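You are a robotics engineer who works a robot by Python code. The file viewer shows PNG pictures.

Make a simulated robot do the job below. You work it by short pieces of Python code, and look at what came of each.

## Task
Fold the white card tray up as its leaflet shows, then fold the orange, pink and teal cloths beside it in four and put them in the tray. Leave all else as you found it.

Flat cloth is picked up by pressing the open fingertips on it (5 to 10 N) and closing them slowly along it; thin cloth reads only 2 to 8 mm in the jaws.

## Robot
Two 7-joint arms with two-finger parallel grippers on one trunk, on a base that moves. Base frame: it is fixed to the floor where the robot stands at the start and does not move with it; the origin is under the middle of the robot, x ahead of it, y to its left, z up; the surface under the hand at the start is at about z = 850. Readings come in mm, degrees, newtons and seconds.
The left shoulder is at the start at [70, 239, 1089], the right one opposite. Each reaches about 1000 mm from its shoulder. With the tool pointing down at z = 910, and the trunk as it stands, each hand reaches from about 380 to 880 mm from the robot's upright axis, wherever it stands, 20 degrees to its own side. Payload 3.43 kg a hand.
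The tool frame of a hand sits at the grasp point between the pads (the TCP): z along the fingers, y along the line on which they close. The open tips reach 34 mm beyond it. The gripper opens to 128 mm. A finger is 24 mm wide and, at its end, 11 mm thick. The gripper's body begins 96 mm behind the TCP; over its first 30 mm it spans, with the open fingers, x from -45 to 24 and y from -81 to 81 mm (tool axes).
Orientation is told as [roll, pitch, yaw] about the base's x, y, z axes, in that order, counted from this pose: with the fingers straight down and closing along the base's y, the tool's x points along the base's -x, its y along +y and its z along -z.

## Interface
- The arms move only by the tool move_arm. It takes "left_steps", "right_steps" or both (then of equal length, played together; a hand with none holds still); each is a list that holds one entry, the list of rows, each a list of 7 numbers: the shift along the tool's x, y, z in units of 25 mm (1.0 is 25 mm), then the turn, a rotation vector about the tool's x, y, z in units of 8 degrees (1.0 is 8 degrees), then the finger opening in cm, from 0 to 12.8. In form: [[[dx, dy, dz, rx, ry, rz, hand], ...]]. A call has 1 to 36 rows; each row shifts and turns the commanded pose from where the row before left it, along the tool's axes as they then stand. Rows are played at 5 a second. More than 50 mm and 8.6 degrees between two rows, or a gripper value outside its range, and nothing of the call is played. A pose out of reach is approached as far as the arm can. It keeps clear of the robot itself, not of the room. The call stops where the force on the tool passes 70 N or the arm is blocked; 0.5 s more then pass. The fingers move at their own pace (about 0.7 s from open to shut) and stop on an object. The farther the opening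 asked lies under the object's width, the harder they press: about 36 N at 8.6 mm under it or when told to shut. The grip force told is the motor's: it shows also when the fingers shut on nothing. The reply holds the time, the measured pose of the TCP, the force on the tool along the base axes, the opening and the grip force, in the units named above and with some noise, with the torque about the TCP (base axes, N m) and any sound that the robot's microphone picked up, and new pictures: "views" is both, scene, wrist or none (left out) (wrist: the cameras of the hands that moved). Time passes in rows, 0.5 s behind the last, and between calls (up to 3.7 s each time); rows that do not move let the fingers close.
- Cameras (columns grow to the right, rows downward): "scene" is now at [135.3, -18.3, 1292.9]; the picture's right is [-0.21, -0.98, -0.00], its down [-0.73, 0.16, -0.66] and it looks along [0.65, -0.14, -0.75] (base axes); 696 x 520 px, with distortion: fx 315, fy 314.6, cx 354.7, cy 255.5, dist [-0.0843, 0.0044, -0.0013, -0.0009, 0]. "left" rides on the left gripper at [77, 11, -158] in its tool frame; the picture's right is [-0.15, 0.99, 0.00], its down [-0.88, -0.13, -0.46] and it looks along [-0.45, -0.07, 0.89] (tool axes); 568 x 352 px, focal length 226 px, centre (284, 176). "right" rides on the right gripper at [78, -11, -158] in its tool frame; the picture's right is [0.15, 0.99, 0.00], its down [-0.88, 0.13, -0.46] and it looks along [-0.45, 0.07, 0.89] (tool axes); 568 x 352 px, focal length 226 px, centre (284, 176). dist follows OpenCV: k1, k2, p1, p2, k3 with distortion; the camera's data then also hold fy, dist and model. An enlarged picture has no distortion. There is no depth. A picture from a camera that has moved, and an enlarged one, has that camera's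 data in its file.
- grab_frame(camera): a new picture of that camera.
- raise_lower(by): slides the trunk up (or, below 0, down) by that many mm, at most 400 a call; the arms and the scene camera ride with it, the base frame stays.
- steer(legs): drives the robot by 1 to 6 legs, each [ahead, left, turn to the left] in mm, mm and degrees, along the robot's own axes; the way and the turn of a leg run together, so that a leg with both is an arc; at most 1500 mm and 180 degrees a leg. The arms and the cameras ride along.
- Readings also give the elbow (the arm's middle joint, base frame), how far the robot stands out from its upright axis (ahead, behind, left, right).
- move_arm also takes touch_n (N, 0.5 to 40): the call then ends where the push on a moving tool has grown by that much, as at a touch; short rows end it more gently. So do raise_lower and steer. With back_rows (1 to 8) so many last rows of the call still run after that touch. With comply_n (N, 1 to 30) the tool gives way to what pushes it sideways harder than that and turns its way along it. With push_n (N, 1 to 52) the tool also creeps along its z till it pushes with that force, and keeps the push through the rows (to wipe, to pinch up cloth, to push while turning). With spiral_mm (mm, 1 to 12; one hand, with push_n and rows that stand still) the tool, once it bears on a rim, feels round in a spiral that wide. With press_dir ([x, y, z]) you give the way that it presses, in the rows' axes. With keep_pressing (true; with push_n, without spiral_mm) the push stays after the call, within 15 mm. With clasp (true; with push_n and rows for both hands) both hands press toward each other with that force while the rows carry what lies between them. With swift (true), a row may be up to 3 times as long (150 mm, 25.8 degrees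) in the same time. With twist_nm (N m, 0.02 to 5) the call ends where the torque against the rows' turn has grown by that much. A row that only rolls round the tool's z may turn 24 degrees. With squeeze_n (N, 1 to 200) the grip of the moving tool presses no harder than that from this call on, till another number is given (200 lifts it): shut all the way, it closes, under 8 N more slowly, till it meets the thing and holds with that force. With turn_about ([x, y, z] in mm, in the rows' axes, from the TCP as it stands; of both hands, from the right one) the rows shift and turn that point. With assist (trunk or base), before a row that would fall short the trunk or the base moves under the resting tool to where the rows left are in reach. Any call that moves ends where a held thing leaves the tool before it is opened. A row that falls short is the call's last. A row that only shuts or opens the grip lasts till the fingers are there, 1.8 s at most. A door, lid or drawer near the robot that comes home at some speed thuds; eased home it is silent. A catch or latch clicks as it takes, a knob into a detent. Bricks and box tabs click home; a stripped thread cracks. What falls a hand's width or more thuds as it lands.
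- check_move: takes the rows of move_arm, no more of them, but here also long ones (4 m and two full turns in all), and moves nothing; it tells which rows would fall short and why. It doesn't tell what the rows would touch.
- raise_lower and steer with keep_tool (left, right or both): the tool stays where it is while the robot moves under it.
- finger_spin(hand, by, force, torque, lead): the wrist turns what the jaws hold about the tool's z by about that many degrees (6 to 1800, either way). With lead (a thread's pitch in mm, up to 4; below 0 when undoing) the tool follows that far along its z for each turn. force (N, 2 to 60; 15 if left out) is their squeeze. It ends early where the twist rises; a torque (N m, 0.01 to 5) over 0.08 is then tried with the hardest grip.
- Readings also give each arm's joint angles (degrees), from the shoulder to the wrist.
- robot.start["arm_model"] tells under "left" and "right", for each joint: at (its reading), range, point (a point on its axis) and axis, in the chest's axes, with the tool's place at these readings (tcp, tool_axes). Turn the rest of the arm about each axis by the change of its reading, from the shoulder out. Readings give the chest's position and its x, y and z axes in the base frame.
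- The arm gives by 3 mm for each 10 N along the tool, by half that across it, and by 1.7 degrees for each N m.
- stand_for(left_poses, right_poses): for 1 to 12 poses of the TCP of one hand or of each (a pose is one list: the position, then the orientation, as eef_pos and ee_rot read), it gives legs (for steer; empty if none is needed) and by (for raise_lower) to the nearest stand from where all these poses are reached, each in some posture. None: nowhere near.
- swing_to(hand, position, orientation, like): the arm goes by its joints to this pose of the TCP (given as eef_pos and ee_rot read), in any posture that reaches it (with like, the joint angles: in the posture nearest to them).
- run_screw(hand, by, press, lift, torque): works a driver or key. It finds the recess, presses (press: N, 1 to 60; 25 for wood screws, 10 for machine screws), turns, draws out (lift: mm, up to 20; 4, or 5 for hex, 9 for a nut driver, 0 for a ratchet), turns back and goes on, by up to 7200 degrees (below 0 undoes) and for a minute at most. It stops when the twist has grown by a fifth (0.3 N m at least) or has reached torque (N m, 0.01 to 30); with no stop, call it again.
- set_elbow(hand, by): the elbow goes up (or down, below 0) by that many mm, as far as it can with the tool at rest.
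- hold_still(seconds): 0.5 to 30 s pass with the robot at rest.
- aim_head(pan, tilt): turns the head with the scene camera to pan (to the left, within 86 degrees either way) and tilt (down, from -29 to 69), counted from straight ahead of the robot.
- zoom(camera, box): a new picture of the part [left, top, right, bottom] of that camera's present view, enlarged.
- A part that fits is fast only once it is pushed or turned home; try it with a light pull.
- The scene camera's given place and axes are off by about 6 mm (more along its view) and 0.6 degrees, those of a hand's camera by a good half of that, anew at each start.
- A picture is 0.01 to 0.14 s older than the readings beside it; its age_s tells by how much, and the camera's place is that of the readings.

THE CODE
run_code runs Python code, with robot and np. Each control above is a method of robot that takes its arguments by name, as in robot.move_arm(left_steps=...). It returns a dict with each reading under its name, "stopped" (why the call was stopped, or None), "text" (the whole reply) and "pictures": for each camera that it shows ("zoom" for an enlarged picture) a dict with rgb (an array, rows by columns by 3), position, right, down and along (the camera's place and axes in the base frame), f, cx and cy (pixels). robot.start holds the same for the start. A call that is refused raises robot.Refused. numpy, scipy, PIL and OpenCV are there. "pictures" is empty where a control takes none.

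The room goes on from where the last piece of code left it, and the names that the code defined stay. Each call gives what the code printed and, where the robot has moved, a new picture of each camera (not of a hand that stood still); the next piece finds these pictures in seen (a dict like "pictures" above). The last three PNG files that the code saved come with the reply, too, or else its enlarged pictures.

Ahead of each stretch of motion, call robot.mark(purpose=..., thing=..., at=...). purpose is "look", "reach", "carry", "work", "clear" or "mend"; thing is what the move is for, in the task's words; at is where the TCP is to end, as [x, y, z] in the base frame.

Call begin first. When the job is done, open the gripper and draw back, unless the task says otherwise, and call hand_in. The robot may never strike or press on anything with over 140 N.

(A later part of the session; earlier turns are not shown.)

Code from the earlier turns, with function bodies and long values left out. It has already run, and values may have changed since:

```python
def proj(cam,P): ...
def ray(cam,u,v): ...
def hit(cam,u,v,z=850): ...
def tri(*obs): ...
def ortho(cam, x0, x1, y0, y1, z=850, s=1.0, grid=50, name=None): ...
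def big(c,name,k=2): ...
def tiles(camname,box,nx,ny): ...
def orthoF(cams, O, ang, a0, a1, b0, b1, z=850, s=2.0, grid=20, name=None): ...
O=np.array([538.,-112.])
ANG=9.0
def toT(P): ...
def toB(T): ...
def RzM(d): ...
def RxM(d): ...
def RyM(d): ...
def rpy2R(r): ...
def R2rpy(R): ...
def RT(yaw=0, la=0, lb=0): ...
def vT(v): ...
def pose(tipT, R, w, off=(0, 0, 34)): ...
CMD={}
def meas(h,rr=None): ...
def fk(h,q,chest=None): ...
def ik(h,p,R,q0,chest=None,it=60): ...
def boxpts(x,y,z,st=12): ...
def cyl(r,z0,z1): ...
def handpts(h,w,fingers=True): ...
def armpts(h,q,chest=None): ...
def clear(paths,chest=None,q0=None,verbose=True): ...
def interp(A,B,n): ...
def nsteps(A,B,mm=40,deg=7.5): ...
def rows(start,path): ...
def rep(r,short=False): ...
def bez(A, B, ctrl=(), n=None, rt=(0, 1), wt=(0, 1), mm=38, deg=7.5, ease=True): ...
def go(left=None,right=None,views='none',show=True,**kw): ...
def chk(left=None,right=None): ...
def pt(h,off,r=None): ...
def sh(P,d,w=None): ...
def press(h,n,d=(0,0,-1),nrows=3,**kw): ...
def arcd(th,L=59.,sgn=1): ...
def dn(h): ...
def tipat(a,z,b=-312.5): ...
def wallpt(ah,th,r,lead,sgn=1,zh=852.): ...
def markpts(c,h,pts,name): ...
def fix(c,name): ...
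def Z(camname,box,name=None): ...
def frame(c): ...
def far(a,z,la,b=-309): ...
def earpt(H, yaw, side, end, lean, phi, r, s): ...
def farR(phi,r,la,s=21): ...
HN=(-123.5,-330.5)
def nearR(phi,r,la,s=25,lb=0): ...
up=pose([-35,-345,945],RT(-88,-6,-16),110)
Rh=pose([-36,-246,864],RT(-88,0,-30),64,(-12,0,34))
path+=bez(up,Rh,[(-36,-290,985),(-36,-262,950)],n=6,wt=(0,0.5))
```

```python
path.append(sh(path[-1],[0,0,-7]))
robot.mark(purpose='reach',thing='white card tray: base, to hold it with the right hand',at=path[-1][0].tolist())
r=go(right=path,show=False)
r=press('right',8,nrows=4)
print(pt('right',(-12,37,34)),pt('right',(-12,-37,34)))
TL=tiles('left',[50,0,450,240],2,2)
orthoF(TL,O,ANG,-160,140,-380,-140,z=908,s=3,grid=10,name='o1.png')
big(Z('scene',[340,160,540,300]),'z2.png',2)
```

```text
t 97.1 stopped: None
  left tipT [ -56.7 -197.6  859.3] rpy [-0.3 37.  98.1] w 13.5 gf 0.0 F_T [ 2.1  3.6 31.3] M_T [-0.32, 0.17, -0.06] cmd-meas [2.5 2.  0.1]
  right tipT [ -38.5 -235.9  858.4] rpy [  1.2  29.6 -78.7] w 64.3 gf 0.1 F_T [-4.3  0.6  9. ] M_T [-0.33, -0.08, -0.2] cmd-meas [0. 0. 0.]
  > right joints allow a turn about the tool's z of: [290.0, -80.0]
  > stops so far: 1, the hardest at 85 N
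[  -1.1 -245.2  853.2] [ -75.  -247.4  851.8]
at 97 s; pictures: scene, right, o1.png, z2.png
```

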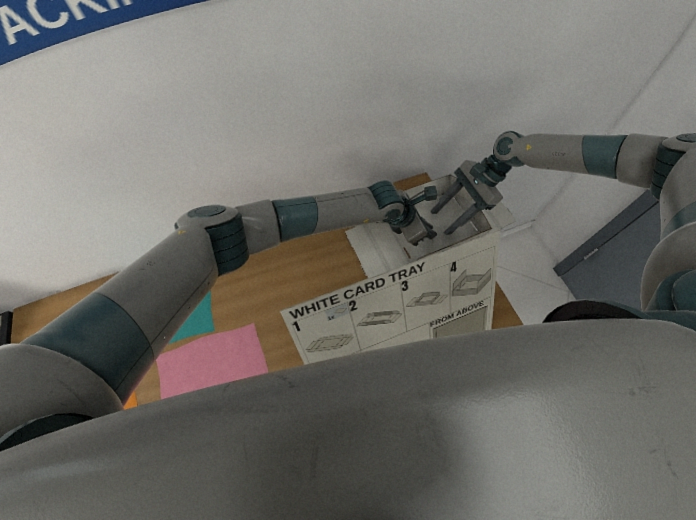

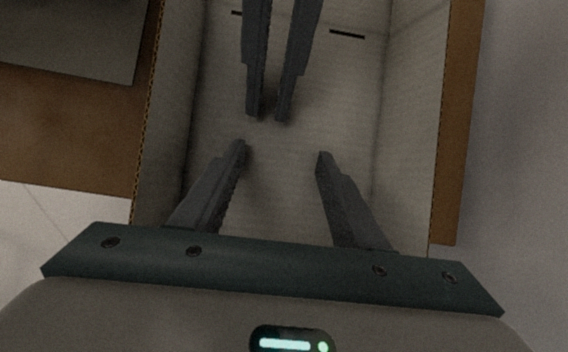

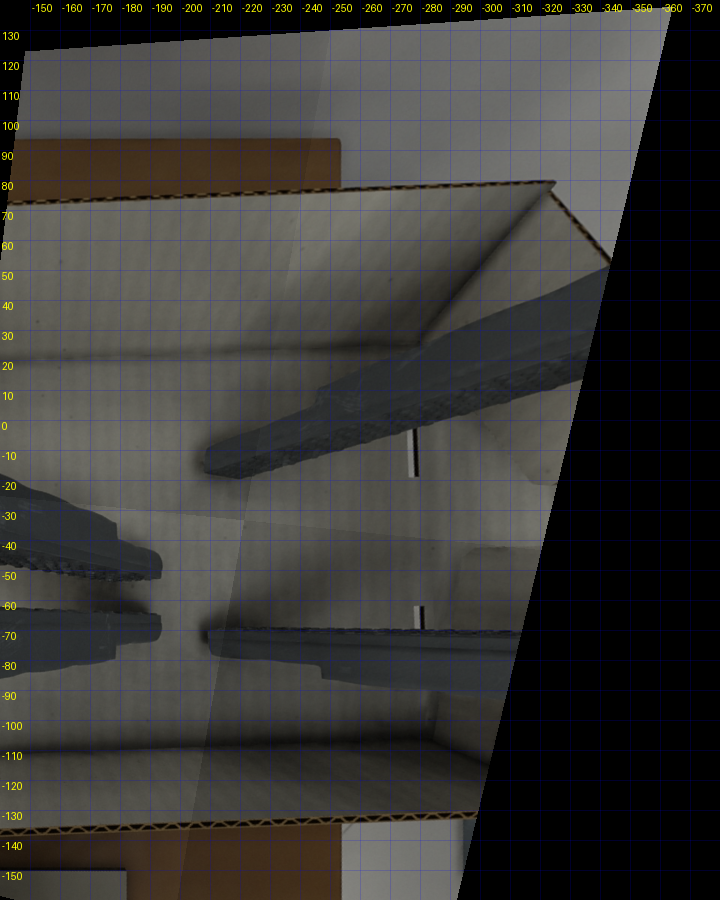

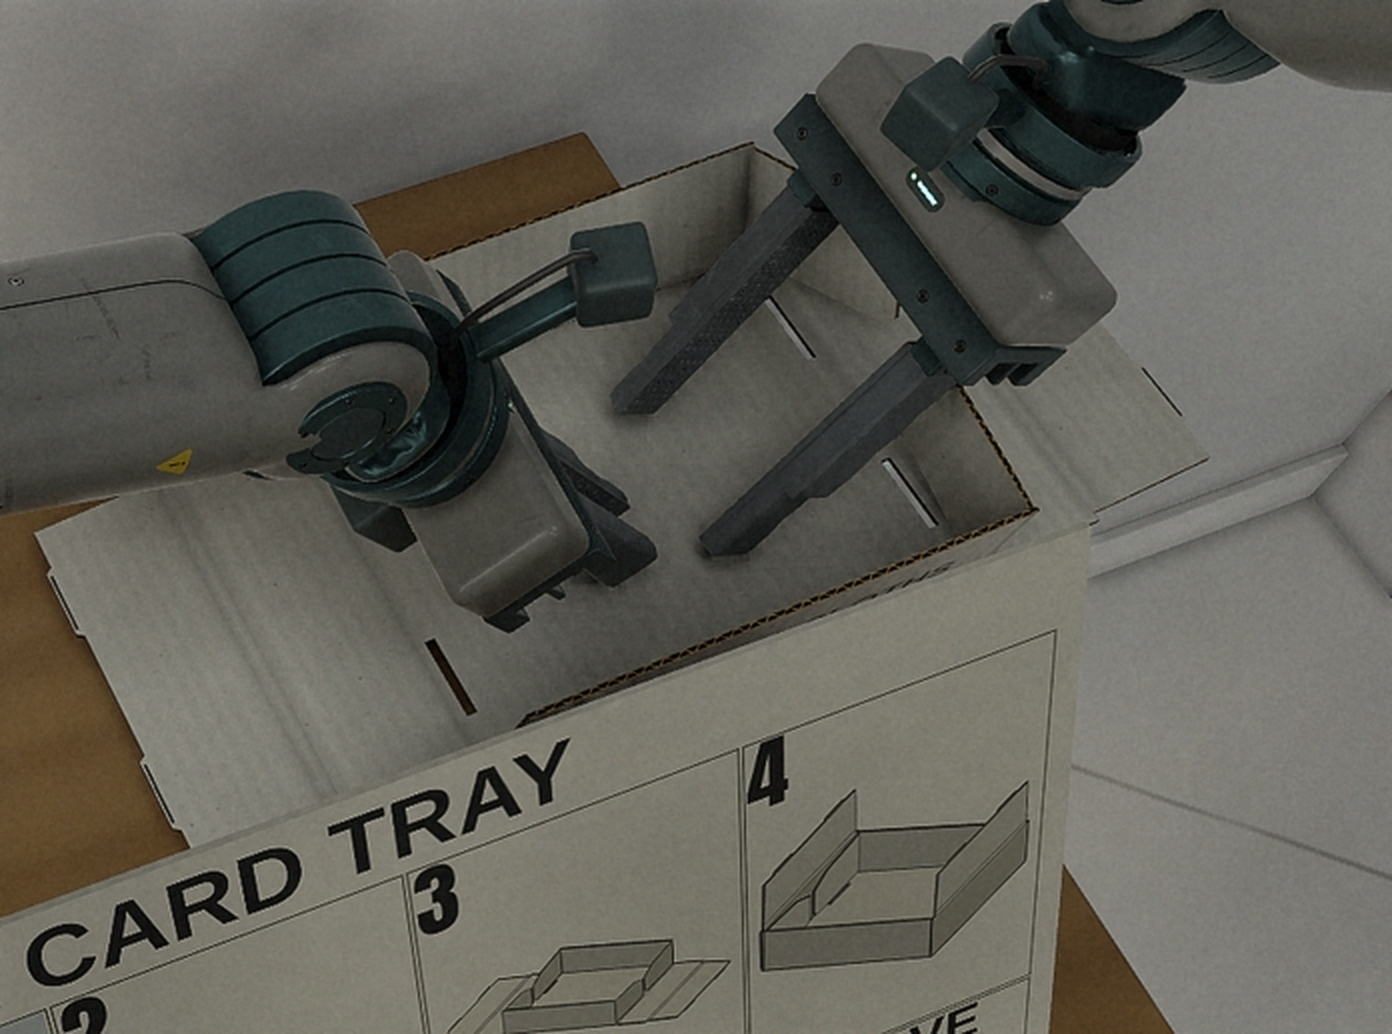

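```python
big(Z('scene',[380,160,560,290]),'z2.png',2)
big(Z('left',[80,0,400,120]),'z1.png',2)
```

```text
at 97 s; pictures: z2.png, z1.png
```

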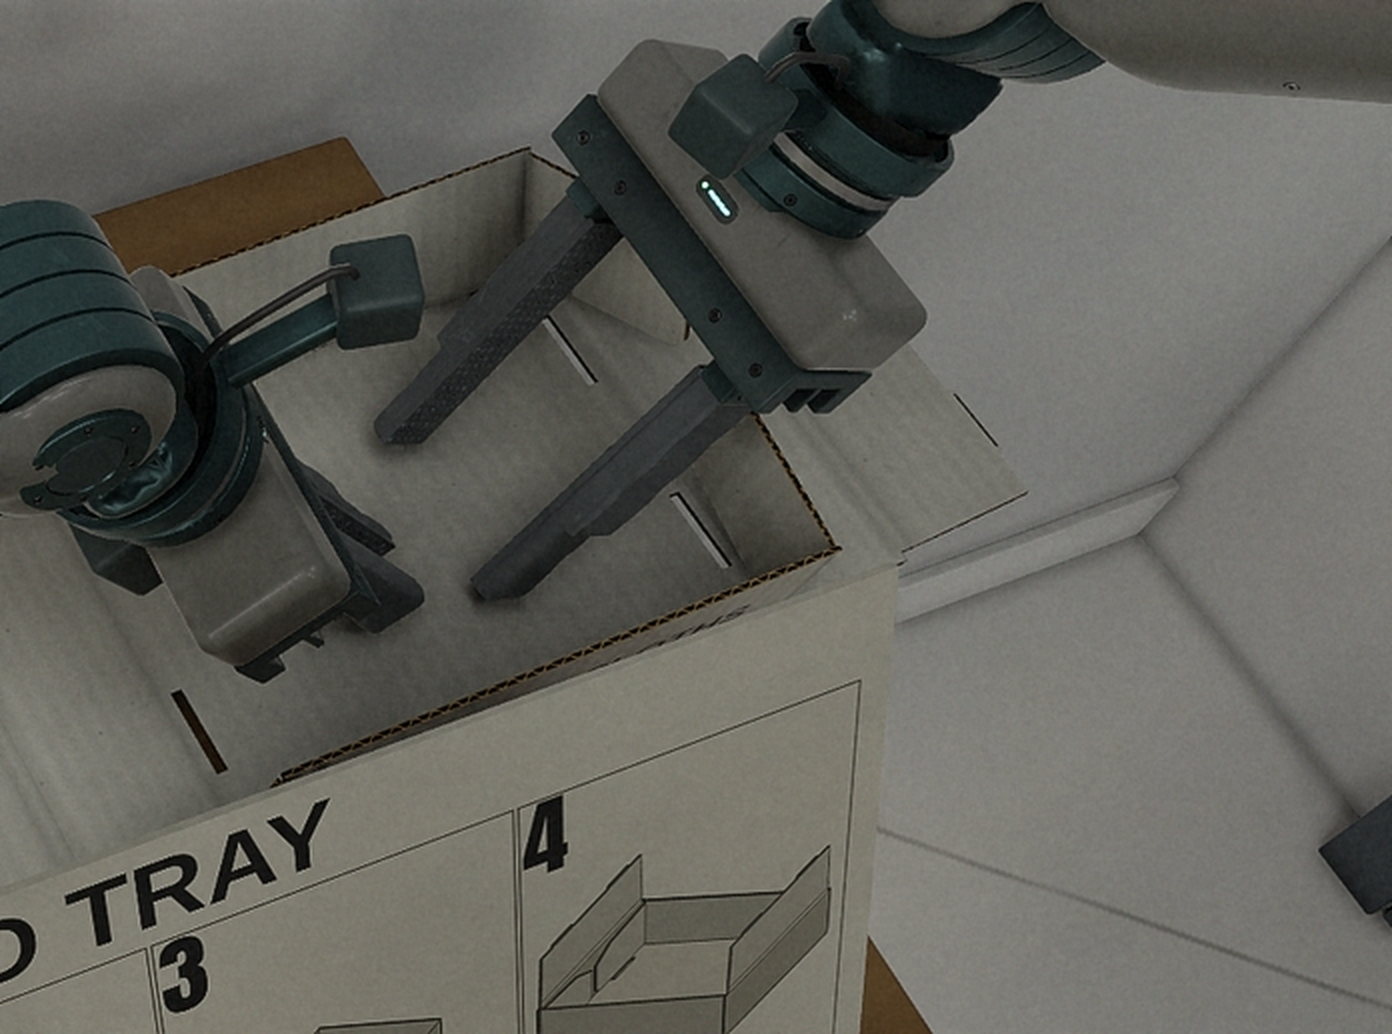

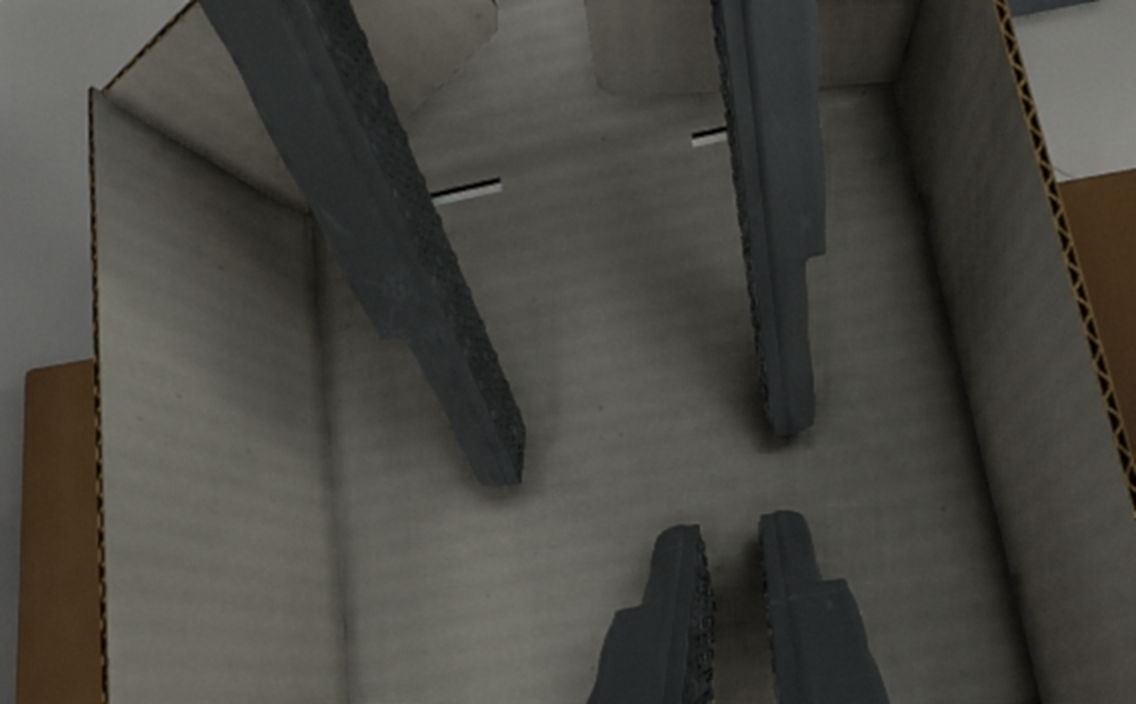

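```python
L0=meas('left'); CMD['left']=(L0[0],L0[1],14.)
Lh=pose([-20,0,945],RT(92,0,10),128)
pl=bez(CMD['left'],Lh,[(-50,-160,990),(-35,-80,1000)],n=10,wt=(0.4,0.9))
clear({'left':pl})
robot.mark(purpose='reach',thing='white card tray: left ears',at=Lh[0].tolist())
r=go(left=pl)
R0_=meas('right'); CMD['right']=(R0_[0],R0_[1],64.); R0_=CMD['right']
Rt=RzM(ANG)@RyM(1.1)@RzM(-ANG)
R1=(R0_[0],Rt@R0_[1],64.); Rend=sh(R1,[35,48,0])
robot.mark(purpose='carry',thing='white card tray: slide it back onto the table',at=Rend[0].tolist())
r=go(right=[R1]*3+interp(R1,Rend,12),push_n=8,press_dir=dn('right'),touch_n=25,keep_pressing=True,show=False)
robot.mark(purpose='work',thing='white card tray: hold the base down',at=Rend[0].tolist())
r=press('right',22,nrows=3)
TL=tiles('left',[50,0,520,240],3,2)
orthoF(TL,O,ANG,-220,170,-140,140,z=853,s=2.5,grid=10,name='o1.png')
orthoF(TL,O,ANG,-220,170,-140,140,z=906,s=2.5,grid=10,name='o2.png')
```

```text
{'left ik': (0, 9), 'left hand-leaf': (66, 0), 'left arm-leaf': (81, 0), 'left wall': (96, 9), 'left table': (17, 0), 'right ik': (0, 0), 'right hand-leaf': (93, 0), 'right arm-leaf': (149, 0), 'right wall': (114, 0), 'right table': (2, 0), 'hands': (29, 0)}
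left q [  70.     7.2  -97.4   92.4 -111.6   71.6    9.4] elbow T [  -9.6  379.4 1271.6]
t 99.6 stopped: None
  left tipT [-20.    0.7 934.3] rpy [  0.4   8.9 101.3] w 128.0 gf 0.1 F_T [-0.  -0.3 -0.6] M_T [0.06, 0.01, 0.02] cmd-meas [ 0.  -0.1 10.6]
  right tipT [ -38.1 -236.   858.4] rpy [  0.9  29.8 -78.9] w 64.3 gf 0.4 F_T [-4.5  3.4  8.1] M_T [-0.25, -0.08, -0.25] cmd-meas [-0.5  0.2  0.1]
  > left joints allow a turn about the tool's z of: [180.0, -200.0]
  > stops so far: 1, the hardest at 85 N
t 104.0 stopped: None
  left tipT [-20.5   0.9 934.6] rpy [  0.4   8.8 101.3] w 128.0 gf 0.1 F_T [ 0.3 -0.4 -0.4] M_T [0.07, 0.05, 0.0] cmd-meas [ 0.5 -0.2 10.3]
  right tipT [  -4.  -190.2  857.8] rpy [ -0.1  29.9 -79.4] w 64.0 gf 0.1 F_T [-8.3 -2.  21.3] M_T [-0.25, -0.2, -0.23] cmd-meas [0. 0. 0.]
  > right joints allow a turn about the tool's z of: [290.0, -80.0]
  > stops so far: 1, the hardest at 85 N
at 104 s; pictures: scene, right, left, o1.png, o2.png
```

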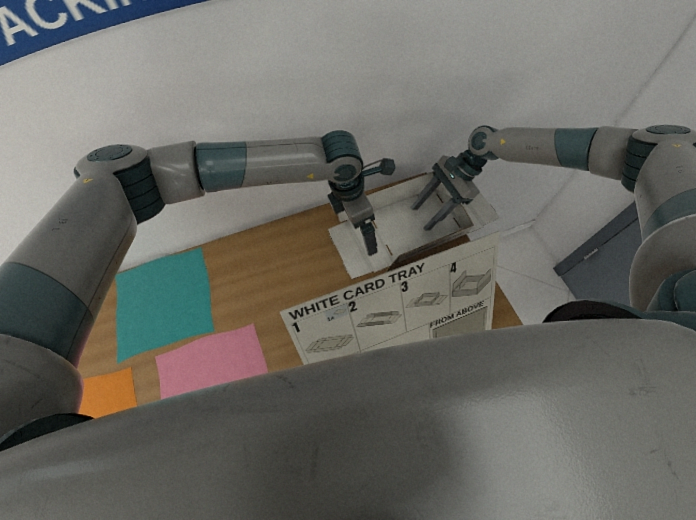

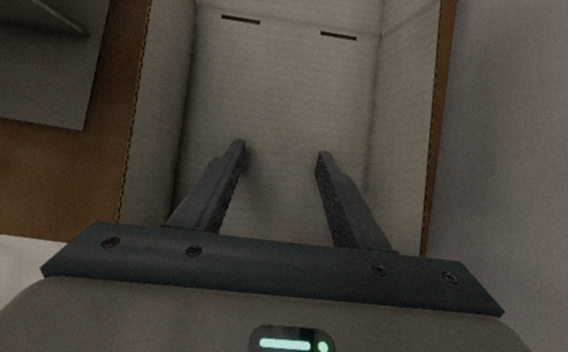

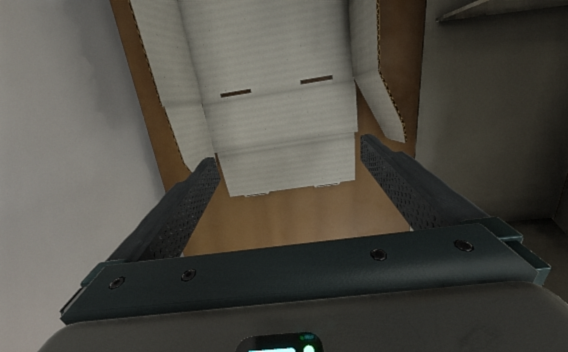

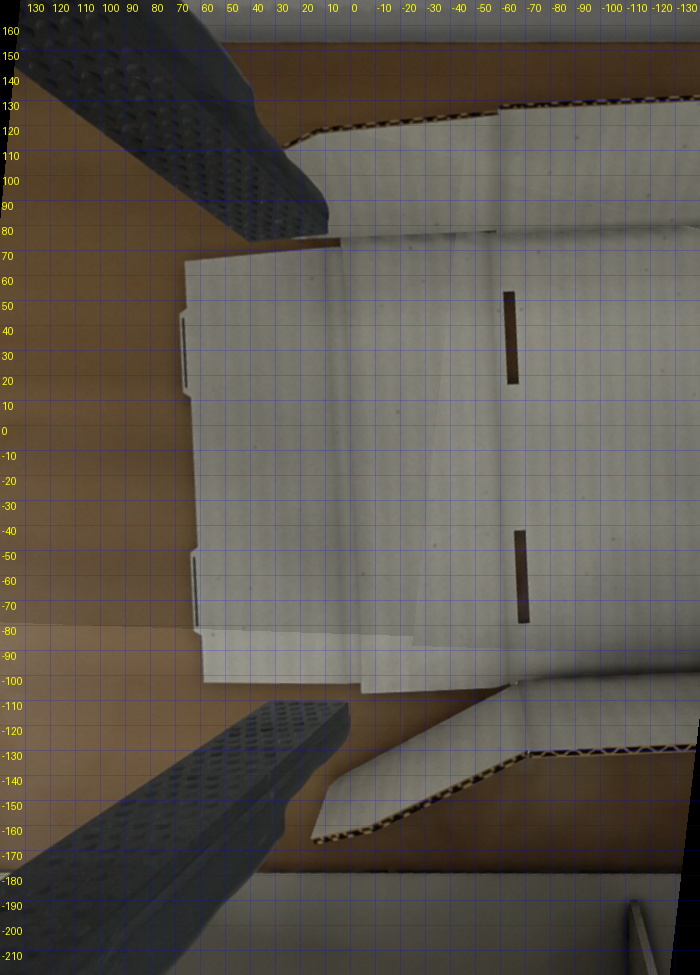

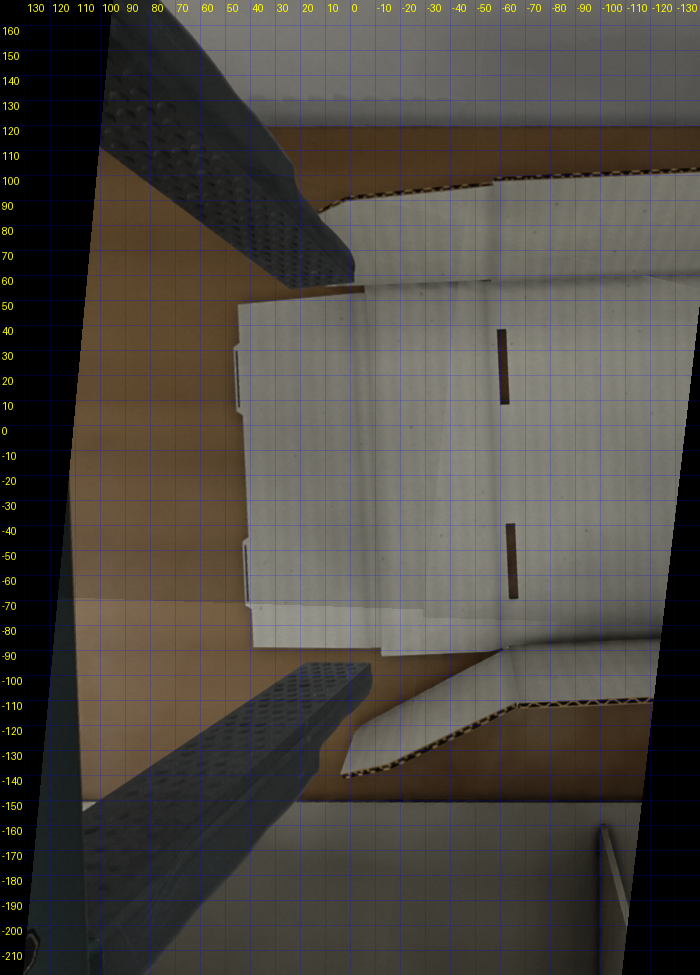

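```python
def sync(h):
    m=meas(h); CMD[h]=(m[0],m[1],CMD[h][2])
sync('left')
HNL=(-102.5,-66.5);HFL=(77.5,-58.5)
def nearL(phi,r,la,s=24,lb=8):
    if phi<=90: return pose(earpt(HNL,2.7,-1,1,8,phi,r,s),RT(92.5,la,lb),128,(12,64,34))
    return pose(earpt(HNL,2.7,-1,1,8,phi,r,s+26),RT(92.5,la,lb),128,(12,75,6))
p1=nearL(-55,62,0,s=72); p2=nearL(-54,61,-1,s=30)
path=interp(CMD['left'],p1,3)+interp(p1,p2,2)
path+=[nearL(-40,59,-3),nearL(-23,58,-6),nearL(-6,58,-10),nearL(11,58,-14),nearL(28,58,-18),nearL(45,58,-21),nearL(61,59,-22),nearL(76,60,-22),nearL(90,62,-22),nearL(108,45,-21),nearL(124,48,-18),nearL(139,51,-15),nearL(152,52,-13),nearL(162,53,-12),nearL(167,53,-12)]
for P in path: print(toT(P[0]+P[1]@np.array([0,64,34])),toT(P[0]+P[1]@np.array([0,-64,34])))
chk(left=path)
```

```text
[-111.3   -8.4  928.2] [ 16.6  -3.2 927.4]
[-138.1  -15.2  921.4] [-10.2  -9.8 920.6]
[-164.9  -21.9  914.6] [-37.1 -16.4 913.8]
[-161.3  -21.6  893.9] [-33.4 -16.1 894.2]
[-157.7  -21.3  873.2] [-29.8 -15.8 874.6]
[-145.9  -11.4  868.8] [-18.2  -5.9 874.7]
[-131.1   -2.5  870.9] [ -3.9   3.  883.5]
[-114.8    2.5  873.2] [ 11.3   8.1 894.6]
[-97.7   2.6 875.6] [ 26.6   8.1 905.7]
[-81.3  -2.4 877.8] [ 40.6   3.2 916.6]
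[-67.1 -11.9 879.7] [ 52.6  -6.4 924.8]
[-56.  -23.8 881.2] [ 62.9 -18.3 928.4]
[-48.8 -37.6 882.1] [ 70.1 -32.  929.3]
[-44.4 -51.9 882.7] [ 74.5 -46.4 929.8]
[-46.1 -70.3 883.7] [ 73.5 -64.7 928.8]
[-49.8 -83.3 882.3] [ 72.1 -77.8 921. ]
[-56.8 -95.3 880.4] [ 66.9 -89.7 912.8]
[ -66.3 -103.1  878.6] [ 58.5 -97.6 906.6]
[ -74.5 -108.   877.1] [  50.7 -102.4  903. ]
[ -78.9 -109.4  876.5] [  46.4 -103.9  902.4]
{'left ik': (0, 19), 'left hand-leaf': (6, 4), 'left arm-leaf': (61, 10), 'left wall': (73, 13), 'left table': (17, 5), 'right ik': (0, 0), 'right hand-leaf': (123, 0), 'right arm-leaf': (132, 0), 'right wall': (77, 0), 'right table': (2, 0), 'hands': (11, 19)}
left q [  65.5  -10.1 -102.8   74.1 -125.2   70.4   14.1] elbow T [ -53.9  255.8 1242.9]
20 rows: every row is in reach
at 104 s; pictures: scene
```

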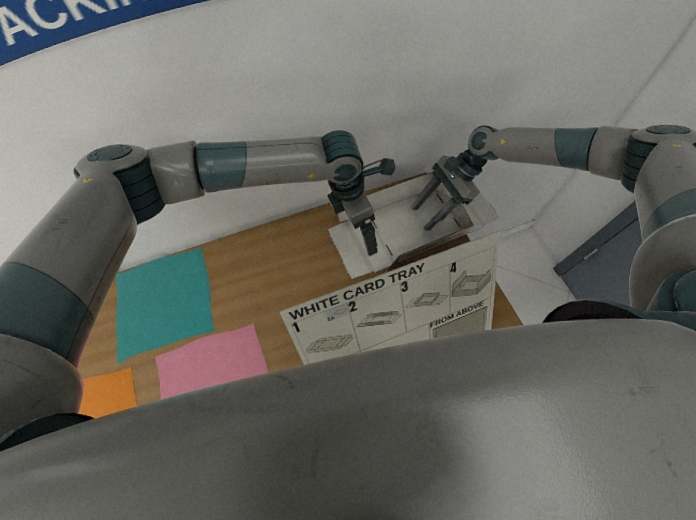

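```python
path=path[:14]+[nearL(108,45,-21,lb=10),nearL(124,47,-18,lb=12),nearL(139,49,-15,lb=14),nearL(152,50,-13,lb=15),nearL(162,50,-12,lb=15),nearL(168,50,-12,lb=15)]
clear({'left':path})
robot.mark(purpose='work',thing='white card tray: fold the near left ear in',at=path[-1][0].tolist())
r=go(left=path); print(pt('left',(12,75,6)))
big(frame('right'),'z1.png')
```

```text
{'left ik': (0, 19), 'left hand-leaf': (6, 4), 'left arm-leaf': (61, 10), 'left wall': (73, 13), 'left table': (17, 5), 'right ik': (0, 0), 'right hand-leaf': (123, 0), 'right arm-leaf': (132, 0), 'right wall': (77, 0), 'right table': (2, 0), 'hands': (35, 19)}
left q [  64.5   -5.7 -102.7   79.5 -129.3   64.3   16.1] elbow T [ -45.7  286.9 1233.9]
t 109.1 stopped: None
  left tipT [ -16.4 -107.8  887.6] rpy [-11.8  15.2  98.3] w 127.7 gf 0.0 F_T [ 0.4  0.5 -0.4] M_T [0.04, -0.04, 0.0] cmd-meas [-1.2  0.1  0.5]
  right tipT [  -3.9 -190.1  857.9] rpy [ -0.1  30.  -79.4] w 64.0 gf 0.5 F_T [-8.5 -1.9 21.3] M_T [-0.29, -0.23, -0.21] cmd-meas [-0.1  0.   0. ]
  > left joints allow a turn about the tool's z of: [210.0, -190.0]
  > stops so far: 1, the hardest at 85 N
[ -95.7 -115.2  902.4]
at 109 s; pictures: scene, left, z1.png
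```

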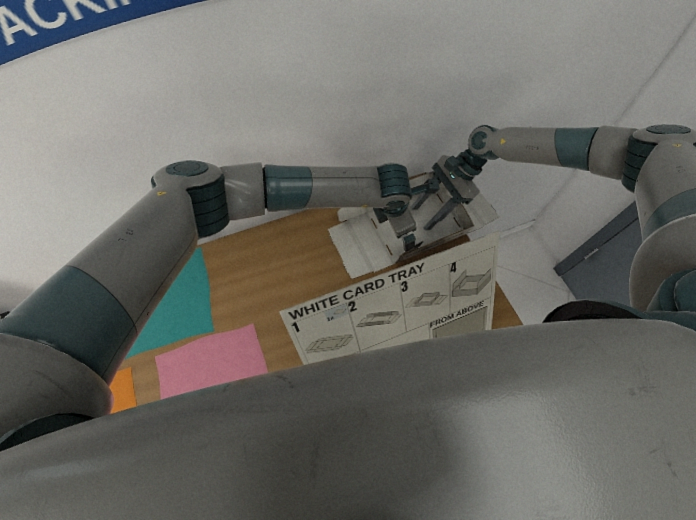

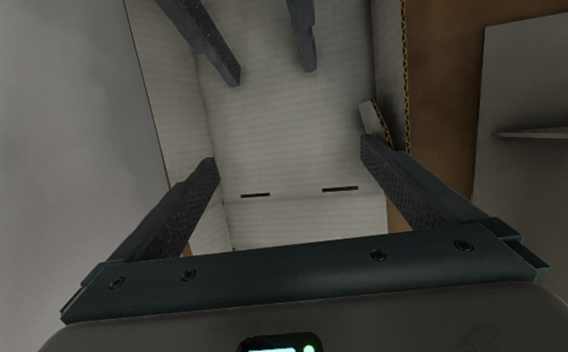

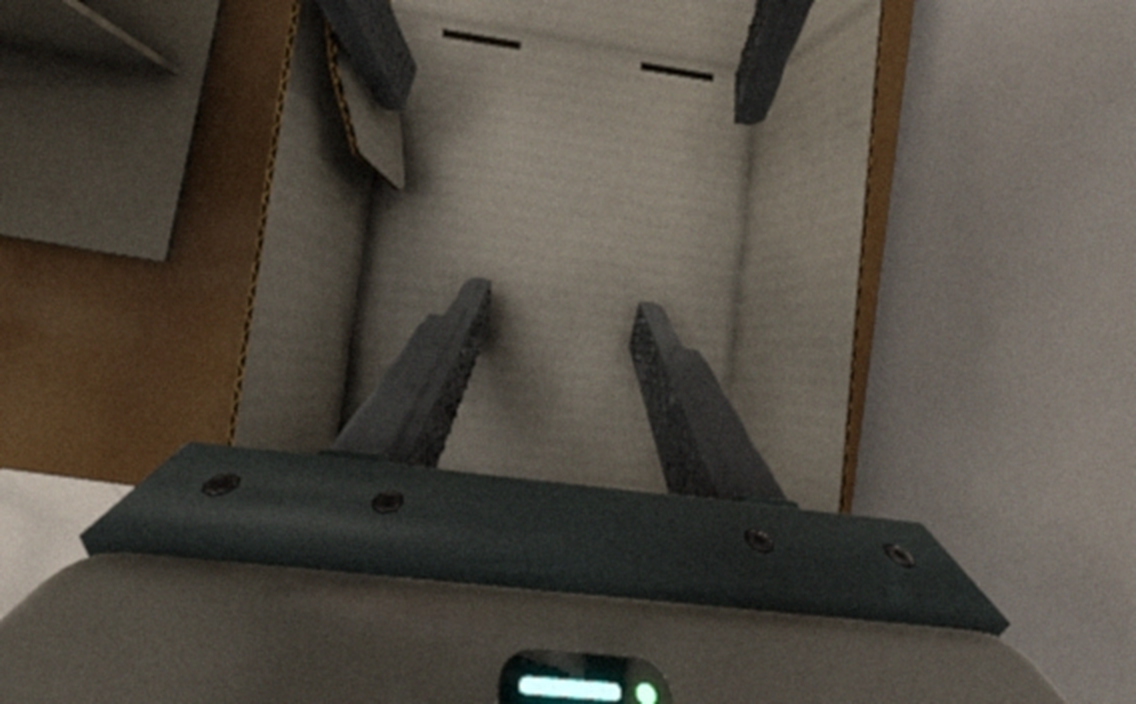

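```python
def farL(phi,r,la,s=19,lb=8):
    return pose(earpt(HFL,2.7,1,1,18,phi,r,s),RT(92.5,la,lb),128,(12,-64 if phi<=90 else -75,34))
path=[nearL(152,50,-13,lb=15),nearL(133,48,-17,lb=13),nearL(112,45,-21,lb=11),nearL(96,44,-22,28,lb=9),nearL(76,62,-19,38)]
mid=pose([38,-5,934],RT(92.5,0,8),128)
path+=interp(path[-1],mid,3)
p1=pose([103,-14,905],RT(92.5,7,8),128,(12,-64,34)); p2=farL(-14,48,10,s=24)
path+=interp(mid,p1,2)+[p2]
path+=[farL(2,51,12,22),farL(19,54,14),farL(37,56,17),farL(55,57,19),farL(73,58,21),farL(90,59,22),farL(106,50,22,lb=10),farL(122,52,22,lb=12),farL(137,54,21,lb=14),farL(150,55,20,lb=15),farL(161,55,19,lb=15),farL(168,55,19,lb=15),farL(170,55,19,lb=15)]
for P in path: print(toT(P[0]+P[1]@np.array([0,64,34])),toT(P[0]+P[1]@np.array([0,-64,34])))
chk(left=path)
```

```text
[ -67.1 -105.   877.6] [ 57.8 -99.6 905. ]
[-54.4 -92.  880.7] [ 68.3 -86.6 916.9]
[-46.9 -74.8 883.2] [ 72.9 -69.3 928. ]
[-45.7 -61.5 888. ] [ 73.2 -56.  935.1]
[-48.9 -37.1 896.3] [ 72.2 -31.6 937.2]
[-42.  -27.3 908.4] [ 83.  -21.8 935.7]
[-34.3 -17.5 921.2] [ 92.9 -12.  934.5]
[-25.9  -7.8 934.4] [101.9  -2.2 933.6]
[-25.4  -7.7 927. ] [102.2  -2.2 918.4]
[-24.6  -7.7 919.8] [102.3  -2.1 903.4]
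[-32.9  -4.8 892.7] [ 92.9   0.8 869.7]
[-45.6  -1.  899.3] [ 79.3   4.5 872. ]
[-60.5  -1.7 905.7] [ 63.3   3.9 874. ]
[-73.8  -8.7 917.2] [ 48.3  -3.2 879. ]
[-84.2 -21.3 925.5] [ 36.4 -15.8 883.1]
[-90.3 -37.4 932.4] [ 28.8 -31.9 885.8]
[-92.1 -54.5 935.6] [ 26.2 -49.  887. ]
[-91.3 -68.3 936.2] [ 26.9 -62.8 887.4]
[-86.9 -81.9 934.8] [ 31.2 -76.5 885.8]
[-80.4 -93.6 930.1] [ 38.5 -88.2 883. ]
[ -72.  -101.3  924.8] [ 47.6 -95.9 879.7]
[ -63.5 -105.2  919.5] [ 56.9 -99.9 876.5]
[ -57.3 -106.8  917.5] [  63.2 -101.4  874.5]
[ -55.5 -107.   917. ] [  65.  -101.6  874. ]
{'left ik': (0, 23), 'left hand-leaf': (77, 3), 'left arm-leaf': (79, 3), 'left wall': (2, 23), 'left table': (16, 10), 'right ik': (0, 0), 'right hand-leaf': (123, 0), 'right arm-leaf': (132, 0), 'right wall': (77, 0), 'right table': (2, 0), 'hands': (39, 0)}
left q [ 63.2 -10.1 -89.   46.6 -89.1  70.3 -23.8] elbow T [ -58.3  255.3 1234.2]
24 rows: every row is in reach
at 109 s; pictures: scene
```

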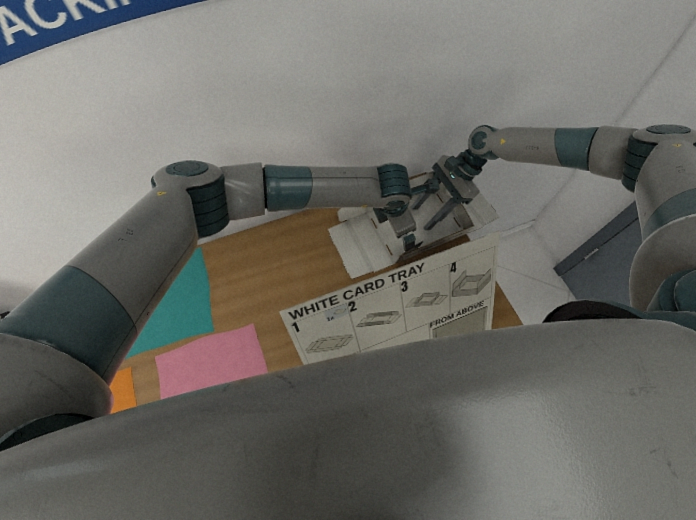

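```python
path=path[:19]+[farL(137,54,19,lb=14),farL(150,55,16,lb=15),farL(161,55,14,lb=15),farL(168,55,13,lb=15),farL(170,55,13,lb=15)]
clear({'left':path})
robot.mark(purpose='work',thing='white card tray: fold the far left ear in',at=path[-1][0].tolist())
r=go(left=path); print(pt('left',(12,-75,34)))
big(frame('right'),'z1.png')
```

```text
{'left ik': (0, 23), 'left hand-leaf': (77, 3), 'left arm-leaf': (79, 3), 'left wall': (18, 9), 'left table': (16, 10), 'right ik': (0, 0), 'right hand-leaf': (123, 0), 'right arm-leaf': (132, 0), 'right wall': (77, 0), 'right table': (2, 0), 'hands': (36, 23)}
left q [ 63.4  -7.9 -92.2  54.8 -95.1  66.  -16.7] elbow T [ -52.3  270.8 1232.6]
t 114.5 stopped: None
  left tipT [   3.1 -104.3  887.3] rpy [ 14.1  14.  104.7] w 127.7 gf 0.0 F_T [-0.4  1.2  0.9] M_T [-0.02, 0.09, 0.07] cmd-meas [-0.4 -0.   0.5]
  right tipT [  -3.9 -190.   857.9] rpy [ -0.1  30.  -79.4] w 64.0 gf 0.2 F_T [-7.9 -1.6 20.7] M_T [-0.25, -0.26, -0.24] cmd-meas [-0.1 -0.1  0. ]
  > left joints allow a turn about the tool's z of: [150.0, -190.0]
  > stops so far: 1, the hardest at 85 N
[  77.1 -113.1  872.5]
at 115 s; pictures: scene, left, z1.png
```

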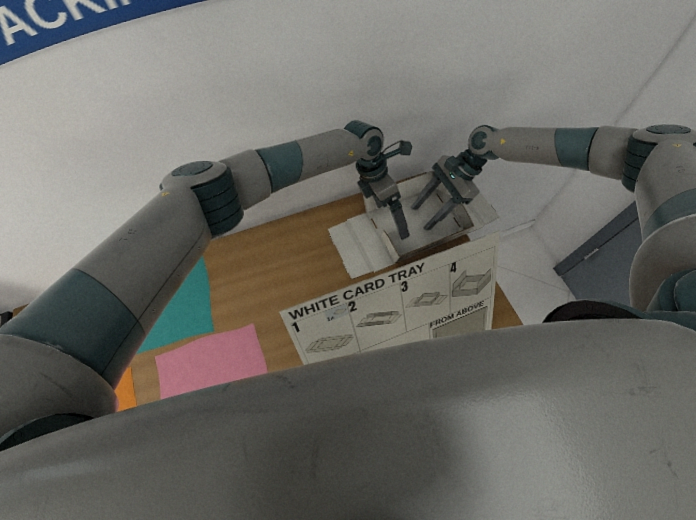

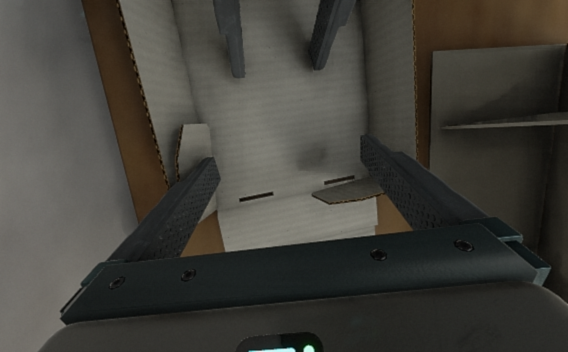

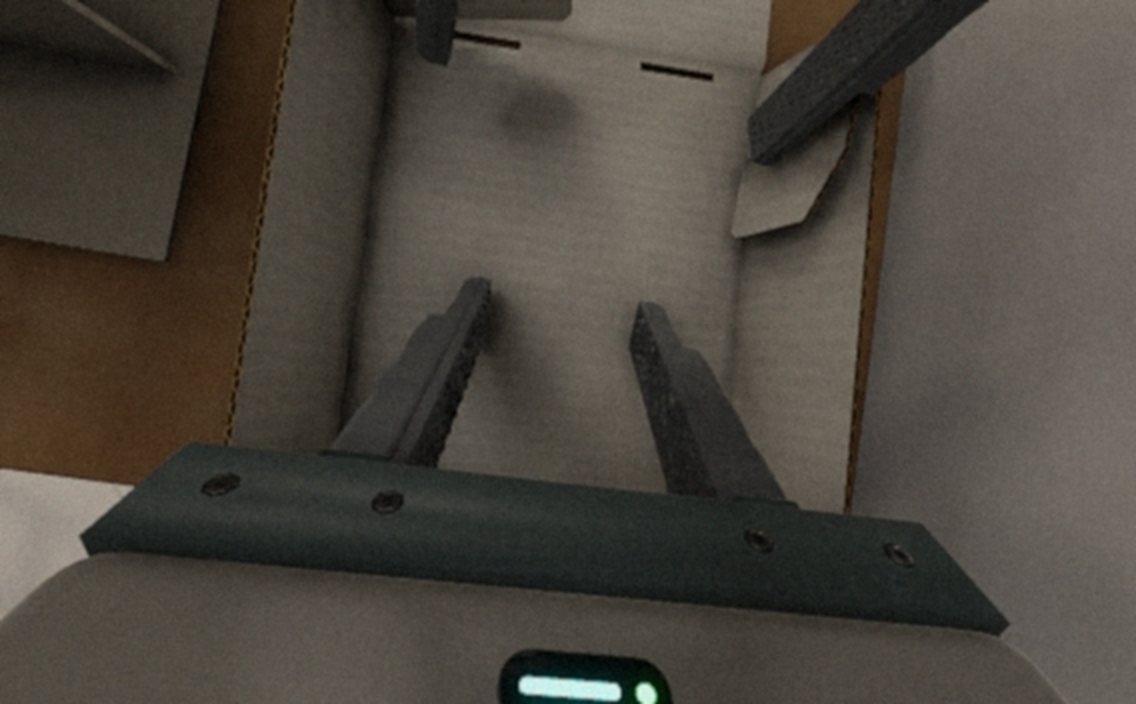

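```python
from scipy.optimize import minimize
Ls=np.array([59,5.5,56.3]); My=np.array([275,265,265.])
def tipof(th):
    c=np.cumsum(th); return np.array([Ls@np.cos(c),Ls@np.sin(c)])
def U(th,ty):
    a=np.abs(th); return np.sum(np.where(a<ty,My*a*a/(2*ty),My*(a-ty/2)))+1e5*min(th[0],0)**2
def simpath(cmds,ty,c=(0.55,0.45)):
    th=np.zeros(3)+1e-3; out=[]
    for q in cmds:
        f=lambda t:U(t,np.radians(ty))+0.5*np.sum((tipof(t)-q)**2/np.array(c))
        th=minimize(f,th,method='Nelder-Mead',options=dict(xatol=1e-6,fatol=1e-8,maxiter=4000)).x
        F=(q-tipof(th))/np.array(c); out.append((*q,*np.degrees(th),-F[0],F[1],F[1]/max(-F[0],.1)))
    return np.array(out)
zs_=np.array([0,4,9,15,22,30,39,48,57,66,74,81])
for feed0,kf in((3.5,0.06),(3.5,0.10)):
    cm=[np.array([np.sqrt(120.8**2-z*z)-feed0-kf*z,z]) for z in zs_]
    for ty in(12,25):
        print(feed0,kf,ty); print(simpath(cm,ty))
```

```text
3.5 0.06 12
[[117.3   0.    0.   -0.   -0.    6.4   0.    0. ]
 [117.    4.    1.4   0.8   0.1   6.8   0.    0. ]
 [116.4   9.    2.5   1.9   1.8   7.2  -0.1  -0. ]
 [115.5  15.    4.1   3.3   3.1   7.7  -0.2  -0. ]
 [114.   22.    6.    4.9   4.6   8.   -0.3  -0. ]
 [111.7  30.    8.2   6.7   6.3   8.1  -0.5  -0.1]
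 [108.5  39.   10.9   8.8   8.2   8.   -0.6  -0.1]
 [104.5  48.   14.7   9.7   9.1   8.1  -1.1  -0.1]
 [ 99.6  57.   19.6  10.    9.4   8.3  -2.   -0.2]
 [ 93.7  66.   24.8  10.2   9.6   8.3  -2.9  -0.3]
 [ 87.5  74.   29.7  10.2   9.6   8.1  -3.6  -0.5]
 [ 81.3  81.   34.5  10.2   9.6   7.7  -4.2  -0.6]]
3.5 0.06 25
[[117.3   0.    0.   -0.    0.    6.4  -0.   -0. ]
 [117.    4.    0.6   2.4   0.1   6.7  -0.   -0. ]
 [116.4   9.    1.7   2.7   2.6   7.1  -0.4  -0.1]
 [115.5  15.    2.8   4.7   4.5   7.3  -0.7  -0.1]
 [114.   22.    4.2   6.8   6.6   7.2  -1.   -0.1]
 [111.7  30.    6.1   9.    8.7   6.8  -1.2  -0.2]
 [108.5  39.    8.8  11.2  10.7   6.2  -1.3  -0.2]
 [104.5  48.   11.9  13.   12.4   5.5  -1.3  -0.2]
 [ 99.6  57.   15.5  14.5  13.8   4.8  -1.1  -0.2]
 [ 93.7  66.   19.6  15.9  14.9   4.2  -0.6  -0.2]
 [ 87.5  74.   23.6  16.9  15.7   3.6  -0.1  -0. ]
 [ 81.3  81.   28.2  17.1  15.8   3.4  -0.   -0. ]]
3.5 0.1 12
[[117.3   0.    0.   -0.   -0.    6.4   0.    0. ]
 [116.8   4.    1.4   0.8   0.2   7.1   0.    0. ]
 [116.1   9.    2.4   2.    1.9   7.9  -0.1  -0. ]
 [114.9  15.    4.    3.4   3.2   8.7  -0.3  -0. ]
 [113.1  22.    5.7   5.2   4.9   9.4  -0.7  -0.1]
 [110.5  30.    7.8   7.3   6.9   9.9  -1.1  -0.1]
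 [106.9  39.   10.2   9.7   9.2  10.   -1.5  -0.1]
 [102.6  48.   13.5  11.4  10.8  10.1  -2.   -0.2]
 [ 97.3  57.   18.2  12.   11.4  10.3  -3.2  -0.3]
 [ 91.1  66.   20.2  19.   11.3   8.   -2.8  -0.3]
 [ 84.6  74.   24.8  20.2  11.3   7.5  -3.3  -0.4]
 [ 78.   81.   29.8  20.1  11.3   7.2  -3.9  -0.5]]
3.5 0.1 25
[[117.3   0.    0.   -0.    0.    6.4  -0.   -0. ]
 [116.8   4.    0.6   2.4   0.1   7.   -0.   -0. ]
 [116.1   9.    1.5   2.9   2.9   7.7  -0.4  -0.1]
 [114.9  15.    2.3   5.2   5.1   8.1  -0.8  -0.1]
 [113.1  22.    3.3   7.8   7.7   8.2  -1.3  -0.2]
 [110.5  30.    4.8  10.5  10.2   7.9  -1.7  -0.2]
 [106.9  39.    7.2  13.   12.6   7.4  -1.9  -0.3]
 [102.6  48.   10.2  15.1  14.6   6.7  -2.   -0.3]
 [ 97.3  57.   13.8  16.8  16.1   6.   -1.9  -0.3]
 [ 91.1  66.   17.9  18.3  17.4   5.3  -1.6  -0.3]
 [ 84.6  74.   22.2  19.3  18.2   4.7  -1.2  -0.3]
 [ 78.   81.   26.6  19.8  18.5   4.3  -0.9  -0.2]]
at 115 s; pictures: none, as the robot has not moved
```

```python
EL=np.array([-13.2,-58.2]); YE=2.7
def endL(y,z,lb,w,off=None,x=0):
    # y: outward from the left end's base crease, z: absolute; default point: outer pad's tip edge
    p=np.r_[EL,0]+RzM(YE)@np.array([x,y,z])
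    return pose(p,RT(YE,0,lb),w,off if off is not None else (0,w/2,34))
path=[farL(155,55,16,lb=15),farL(135,54,19,lb=14),farL(112,51,22,22,lb=11),farL(90,59,22,26,lb=9),farL(64,58,18,34)]
B=endL(126,857,3.6,72)
seg=bez(path[-1],B,[(-15,10,975),(-19,40,975)],n=13,rt=(0,0.92),wt=(0.2,0.8))
path+=seg
for P in path: print(toT(P[0]+P[1]@np.array([0,P[2]/2,34])),toT(P[0]+P[1]@np.array([0,-P[2]/2,34])))
chk(left=path)
```

```text
[ -70.8 -103.3  914.2] [ 51.7 -97.9 877.6]
[-83.4 -92.3 925.9] [ 37.1 -86.9 883. ]
[-89.4 -73.6 938.7] [ 28.8 -68.1 889.8]
[-90.  -54.4 942.1] [ 28.3 -48.9 893.4]
[-85.1 -28.6 939.3] [ 36.3 -23.1 899. ]
[-85.2 -15.8 939.6] [ 37.1 -26.8 903.6]
[-84.1  -2.4 940.1] [ 36.9 -29.8 908.5]
[-80.5  11.6 940.6] [ 34.2 -30.9 914.1]
[-74.1  25.2 940.5] [ 28.6 -29.  919.8]
[-67.2  38.4 939.3] [ 22.3 -25.  924. ]
[-60.1  50.2 935.6] [ 15.7 -19.7 925. ]
[-52.7  59.7 928.4] [  9.  -14.1 921.8]
[-45.2  65.9 917.5] [  2.6  -9.3 914.4]
[-37.9  68.8 904.2] [ -3.2  -5.6 903.7]
[-30.9  68.7 890.3] [ -8.3  -2.7 891.9]
[-24.8  68.4 877.5] [-12.4  -2.4 880.6]
[-19.3  68.2 866.4] [-15.9  -3.6 870.9]
[-19.1  67.7 857. ] [-15.7  -4.1 861.5]
{'left ik': (0, 17), 'left hand-leaf': (79, 16), 'left arm-leaf': (125, 0), 'left wall': (21, 3), 'left table': (6, 17), 'right ik': (0, 0), 'right hand-leaf': (123, 0), 'right arm-leaf': (132, 0), 'right wall': (77, 0), 'right table': (2, 0), 'hands': (43, 0)}
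left q [  68.3    4.9 -107.3   84.5 -111.3   66.5  -81.5] elbow T [ -16.9  362.7 1254.1]
18 rows: every row is in reach
at 115 s; pictures: scene
```

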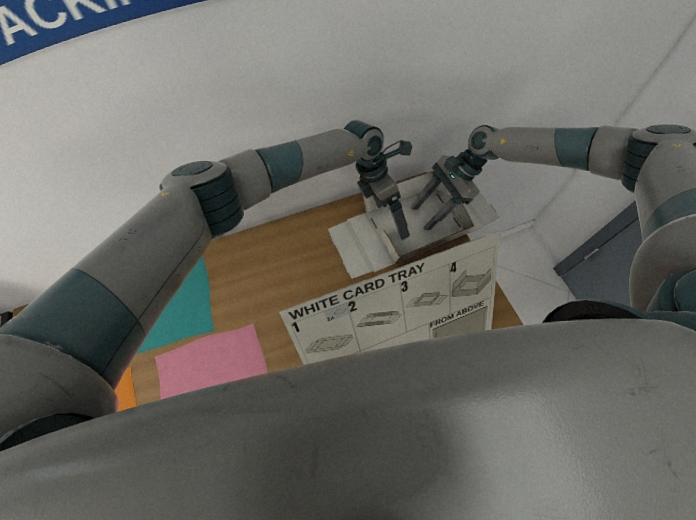

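```python
path=path[:5]+[farL(46,72,14,50)]
seg=bez(path[-1],B,[(-12,35,980),(-19,40,965)],n=12,rt=(0,1),wt=(0.1,0.7))
path+=seg
for P in path[5:]: print(toT(P[0]+P[1]@np.array([0,P[2]/2,34])),toT(P[0]+P[1]@np.array([0,-P[2]/2,34])))
clear({'left':path}); print(max(nsteps(a,b,48,8.5) for a,b in zip([CMD['left']]+path,path)))
robot.mark(purpose='reach',thing='white card tray: left end wall rim',at=B[0].tolist())
r=go(left=path,show=False)
r=go(left=interp(CMD['left'],sh(CMD['left'],[0,0,-10]),10),touch_n=3)
print(pt('left',(0,36,34)),pt('left',(0,-36,34)))
TL=tiles('left',[50,0,520,240],3,2)
orthoF(TL,O,ANG,-140,120,-140,120,z=853,s=3.5,grid=10,name='o1.png')
big(Z('left',[270,110,390,185]),'z1.png')
```

```text
[-83.4  -3.8 945.8] [ 40.5   1.7 914.1]
[-83.2   9.1 945.8] [ 41.2  -1.9 917.8]
[-78.8  21.8 945.2] [ 37.9  -4.3 922.2]
[-72.9  33.9 944.4] [ 32.8  -4.7 926.3]
[-66.5  45.2 942.6] [ 26.9  -3.5 929. ]
[-60.   54.8 938.4] [ 20.3  -1.4 928.9]
[-53.5  61.6 930.8] [ 13.3   0.6 924.6]
[-47.1  65.4 919.4] [  6.4   2.1 916.1]
[-40.6  66.3 905.4] [  0.    3.1 904.4]
[-35.2  67.1 890.8] [ -4.5   2.  891.5]
[-30.2  68.  877.6] [ -8.2  -0.5 879.8]
[-24.7  68.2 866.6] [-11.9  -2.6 870.1]
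[-19.1  67.7 857. ] [-15.7  -4.1 861.5]
{'left ik': (0, 17), 'left hand-leaf': (79, 16), 'left arm-leaf': (125, 0), 'left wall': (21, 3), 'left table': (6, 17), 'right ik': (0, 0), 'right hand-leaf': (123, 0), 'right arm-leaf': (132, 0), 'right wall': (77, 0), 'right table': (2, 0), 'hands': (43, 0)}
left q [  69.     4.7 -108.3   84.5 -110.6   65.7  -81.1] elbow T [ -15.4  361.  1258.3]
1
t 121.0 stopped: stopped in row 9 (left hand): the force on the tool changed by as much as was asked; the commanded pose now lies on the row's line, as far along as the tool got
  left tipT [-16.8  32.5 852.8] rpy [-3.3  0.3 11.4] w 71.8 gf 0.1 F_T [-1.5 -0.3  1.6] M_T [0.1, -0.01, 0.09] cmd-meas [0. 0. 0.]
  right tipT [  -3.7 -190.   857.7] rpy [  0.   29.9 -79.4] w 64.0 gf 0.5 F_T [-6.7 -2.5 22.6] M_T [-0.24, -0.21, -0.21] cmd-meas [-0.2 -0.2  0.1]
  > left joints allow a turn about the tool's z of: [90.0, -290.0]
  > stops so far: 1, the hardest at 85 N
  > stopped in row 9 (left hand): the force on the tool changed by as much as was asked; the commanded pose now lies on the row's line, as far along as the tool got
[-18.3  68.4 850.7] [-15.3  -3.4 854.8]
at 121 s; pictures: scene, left, o1.png, z1.png
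```

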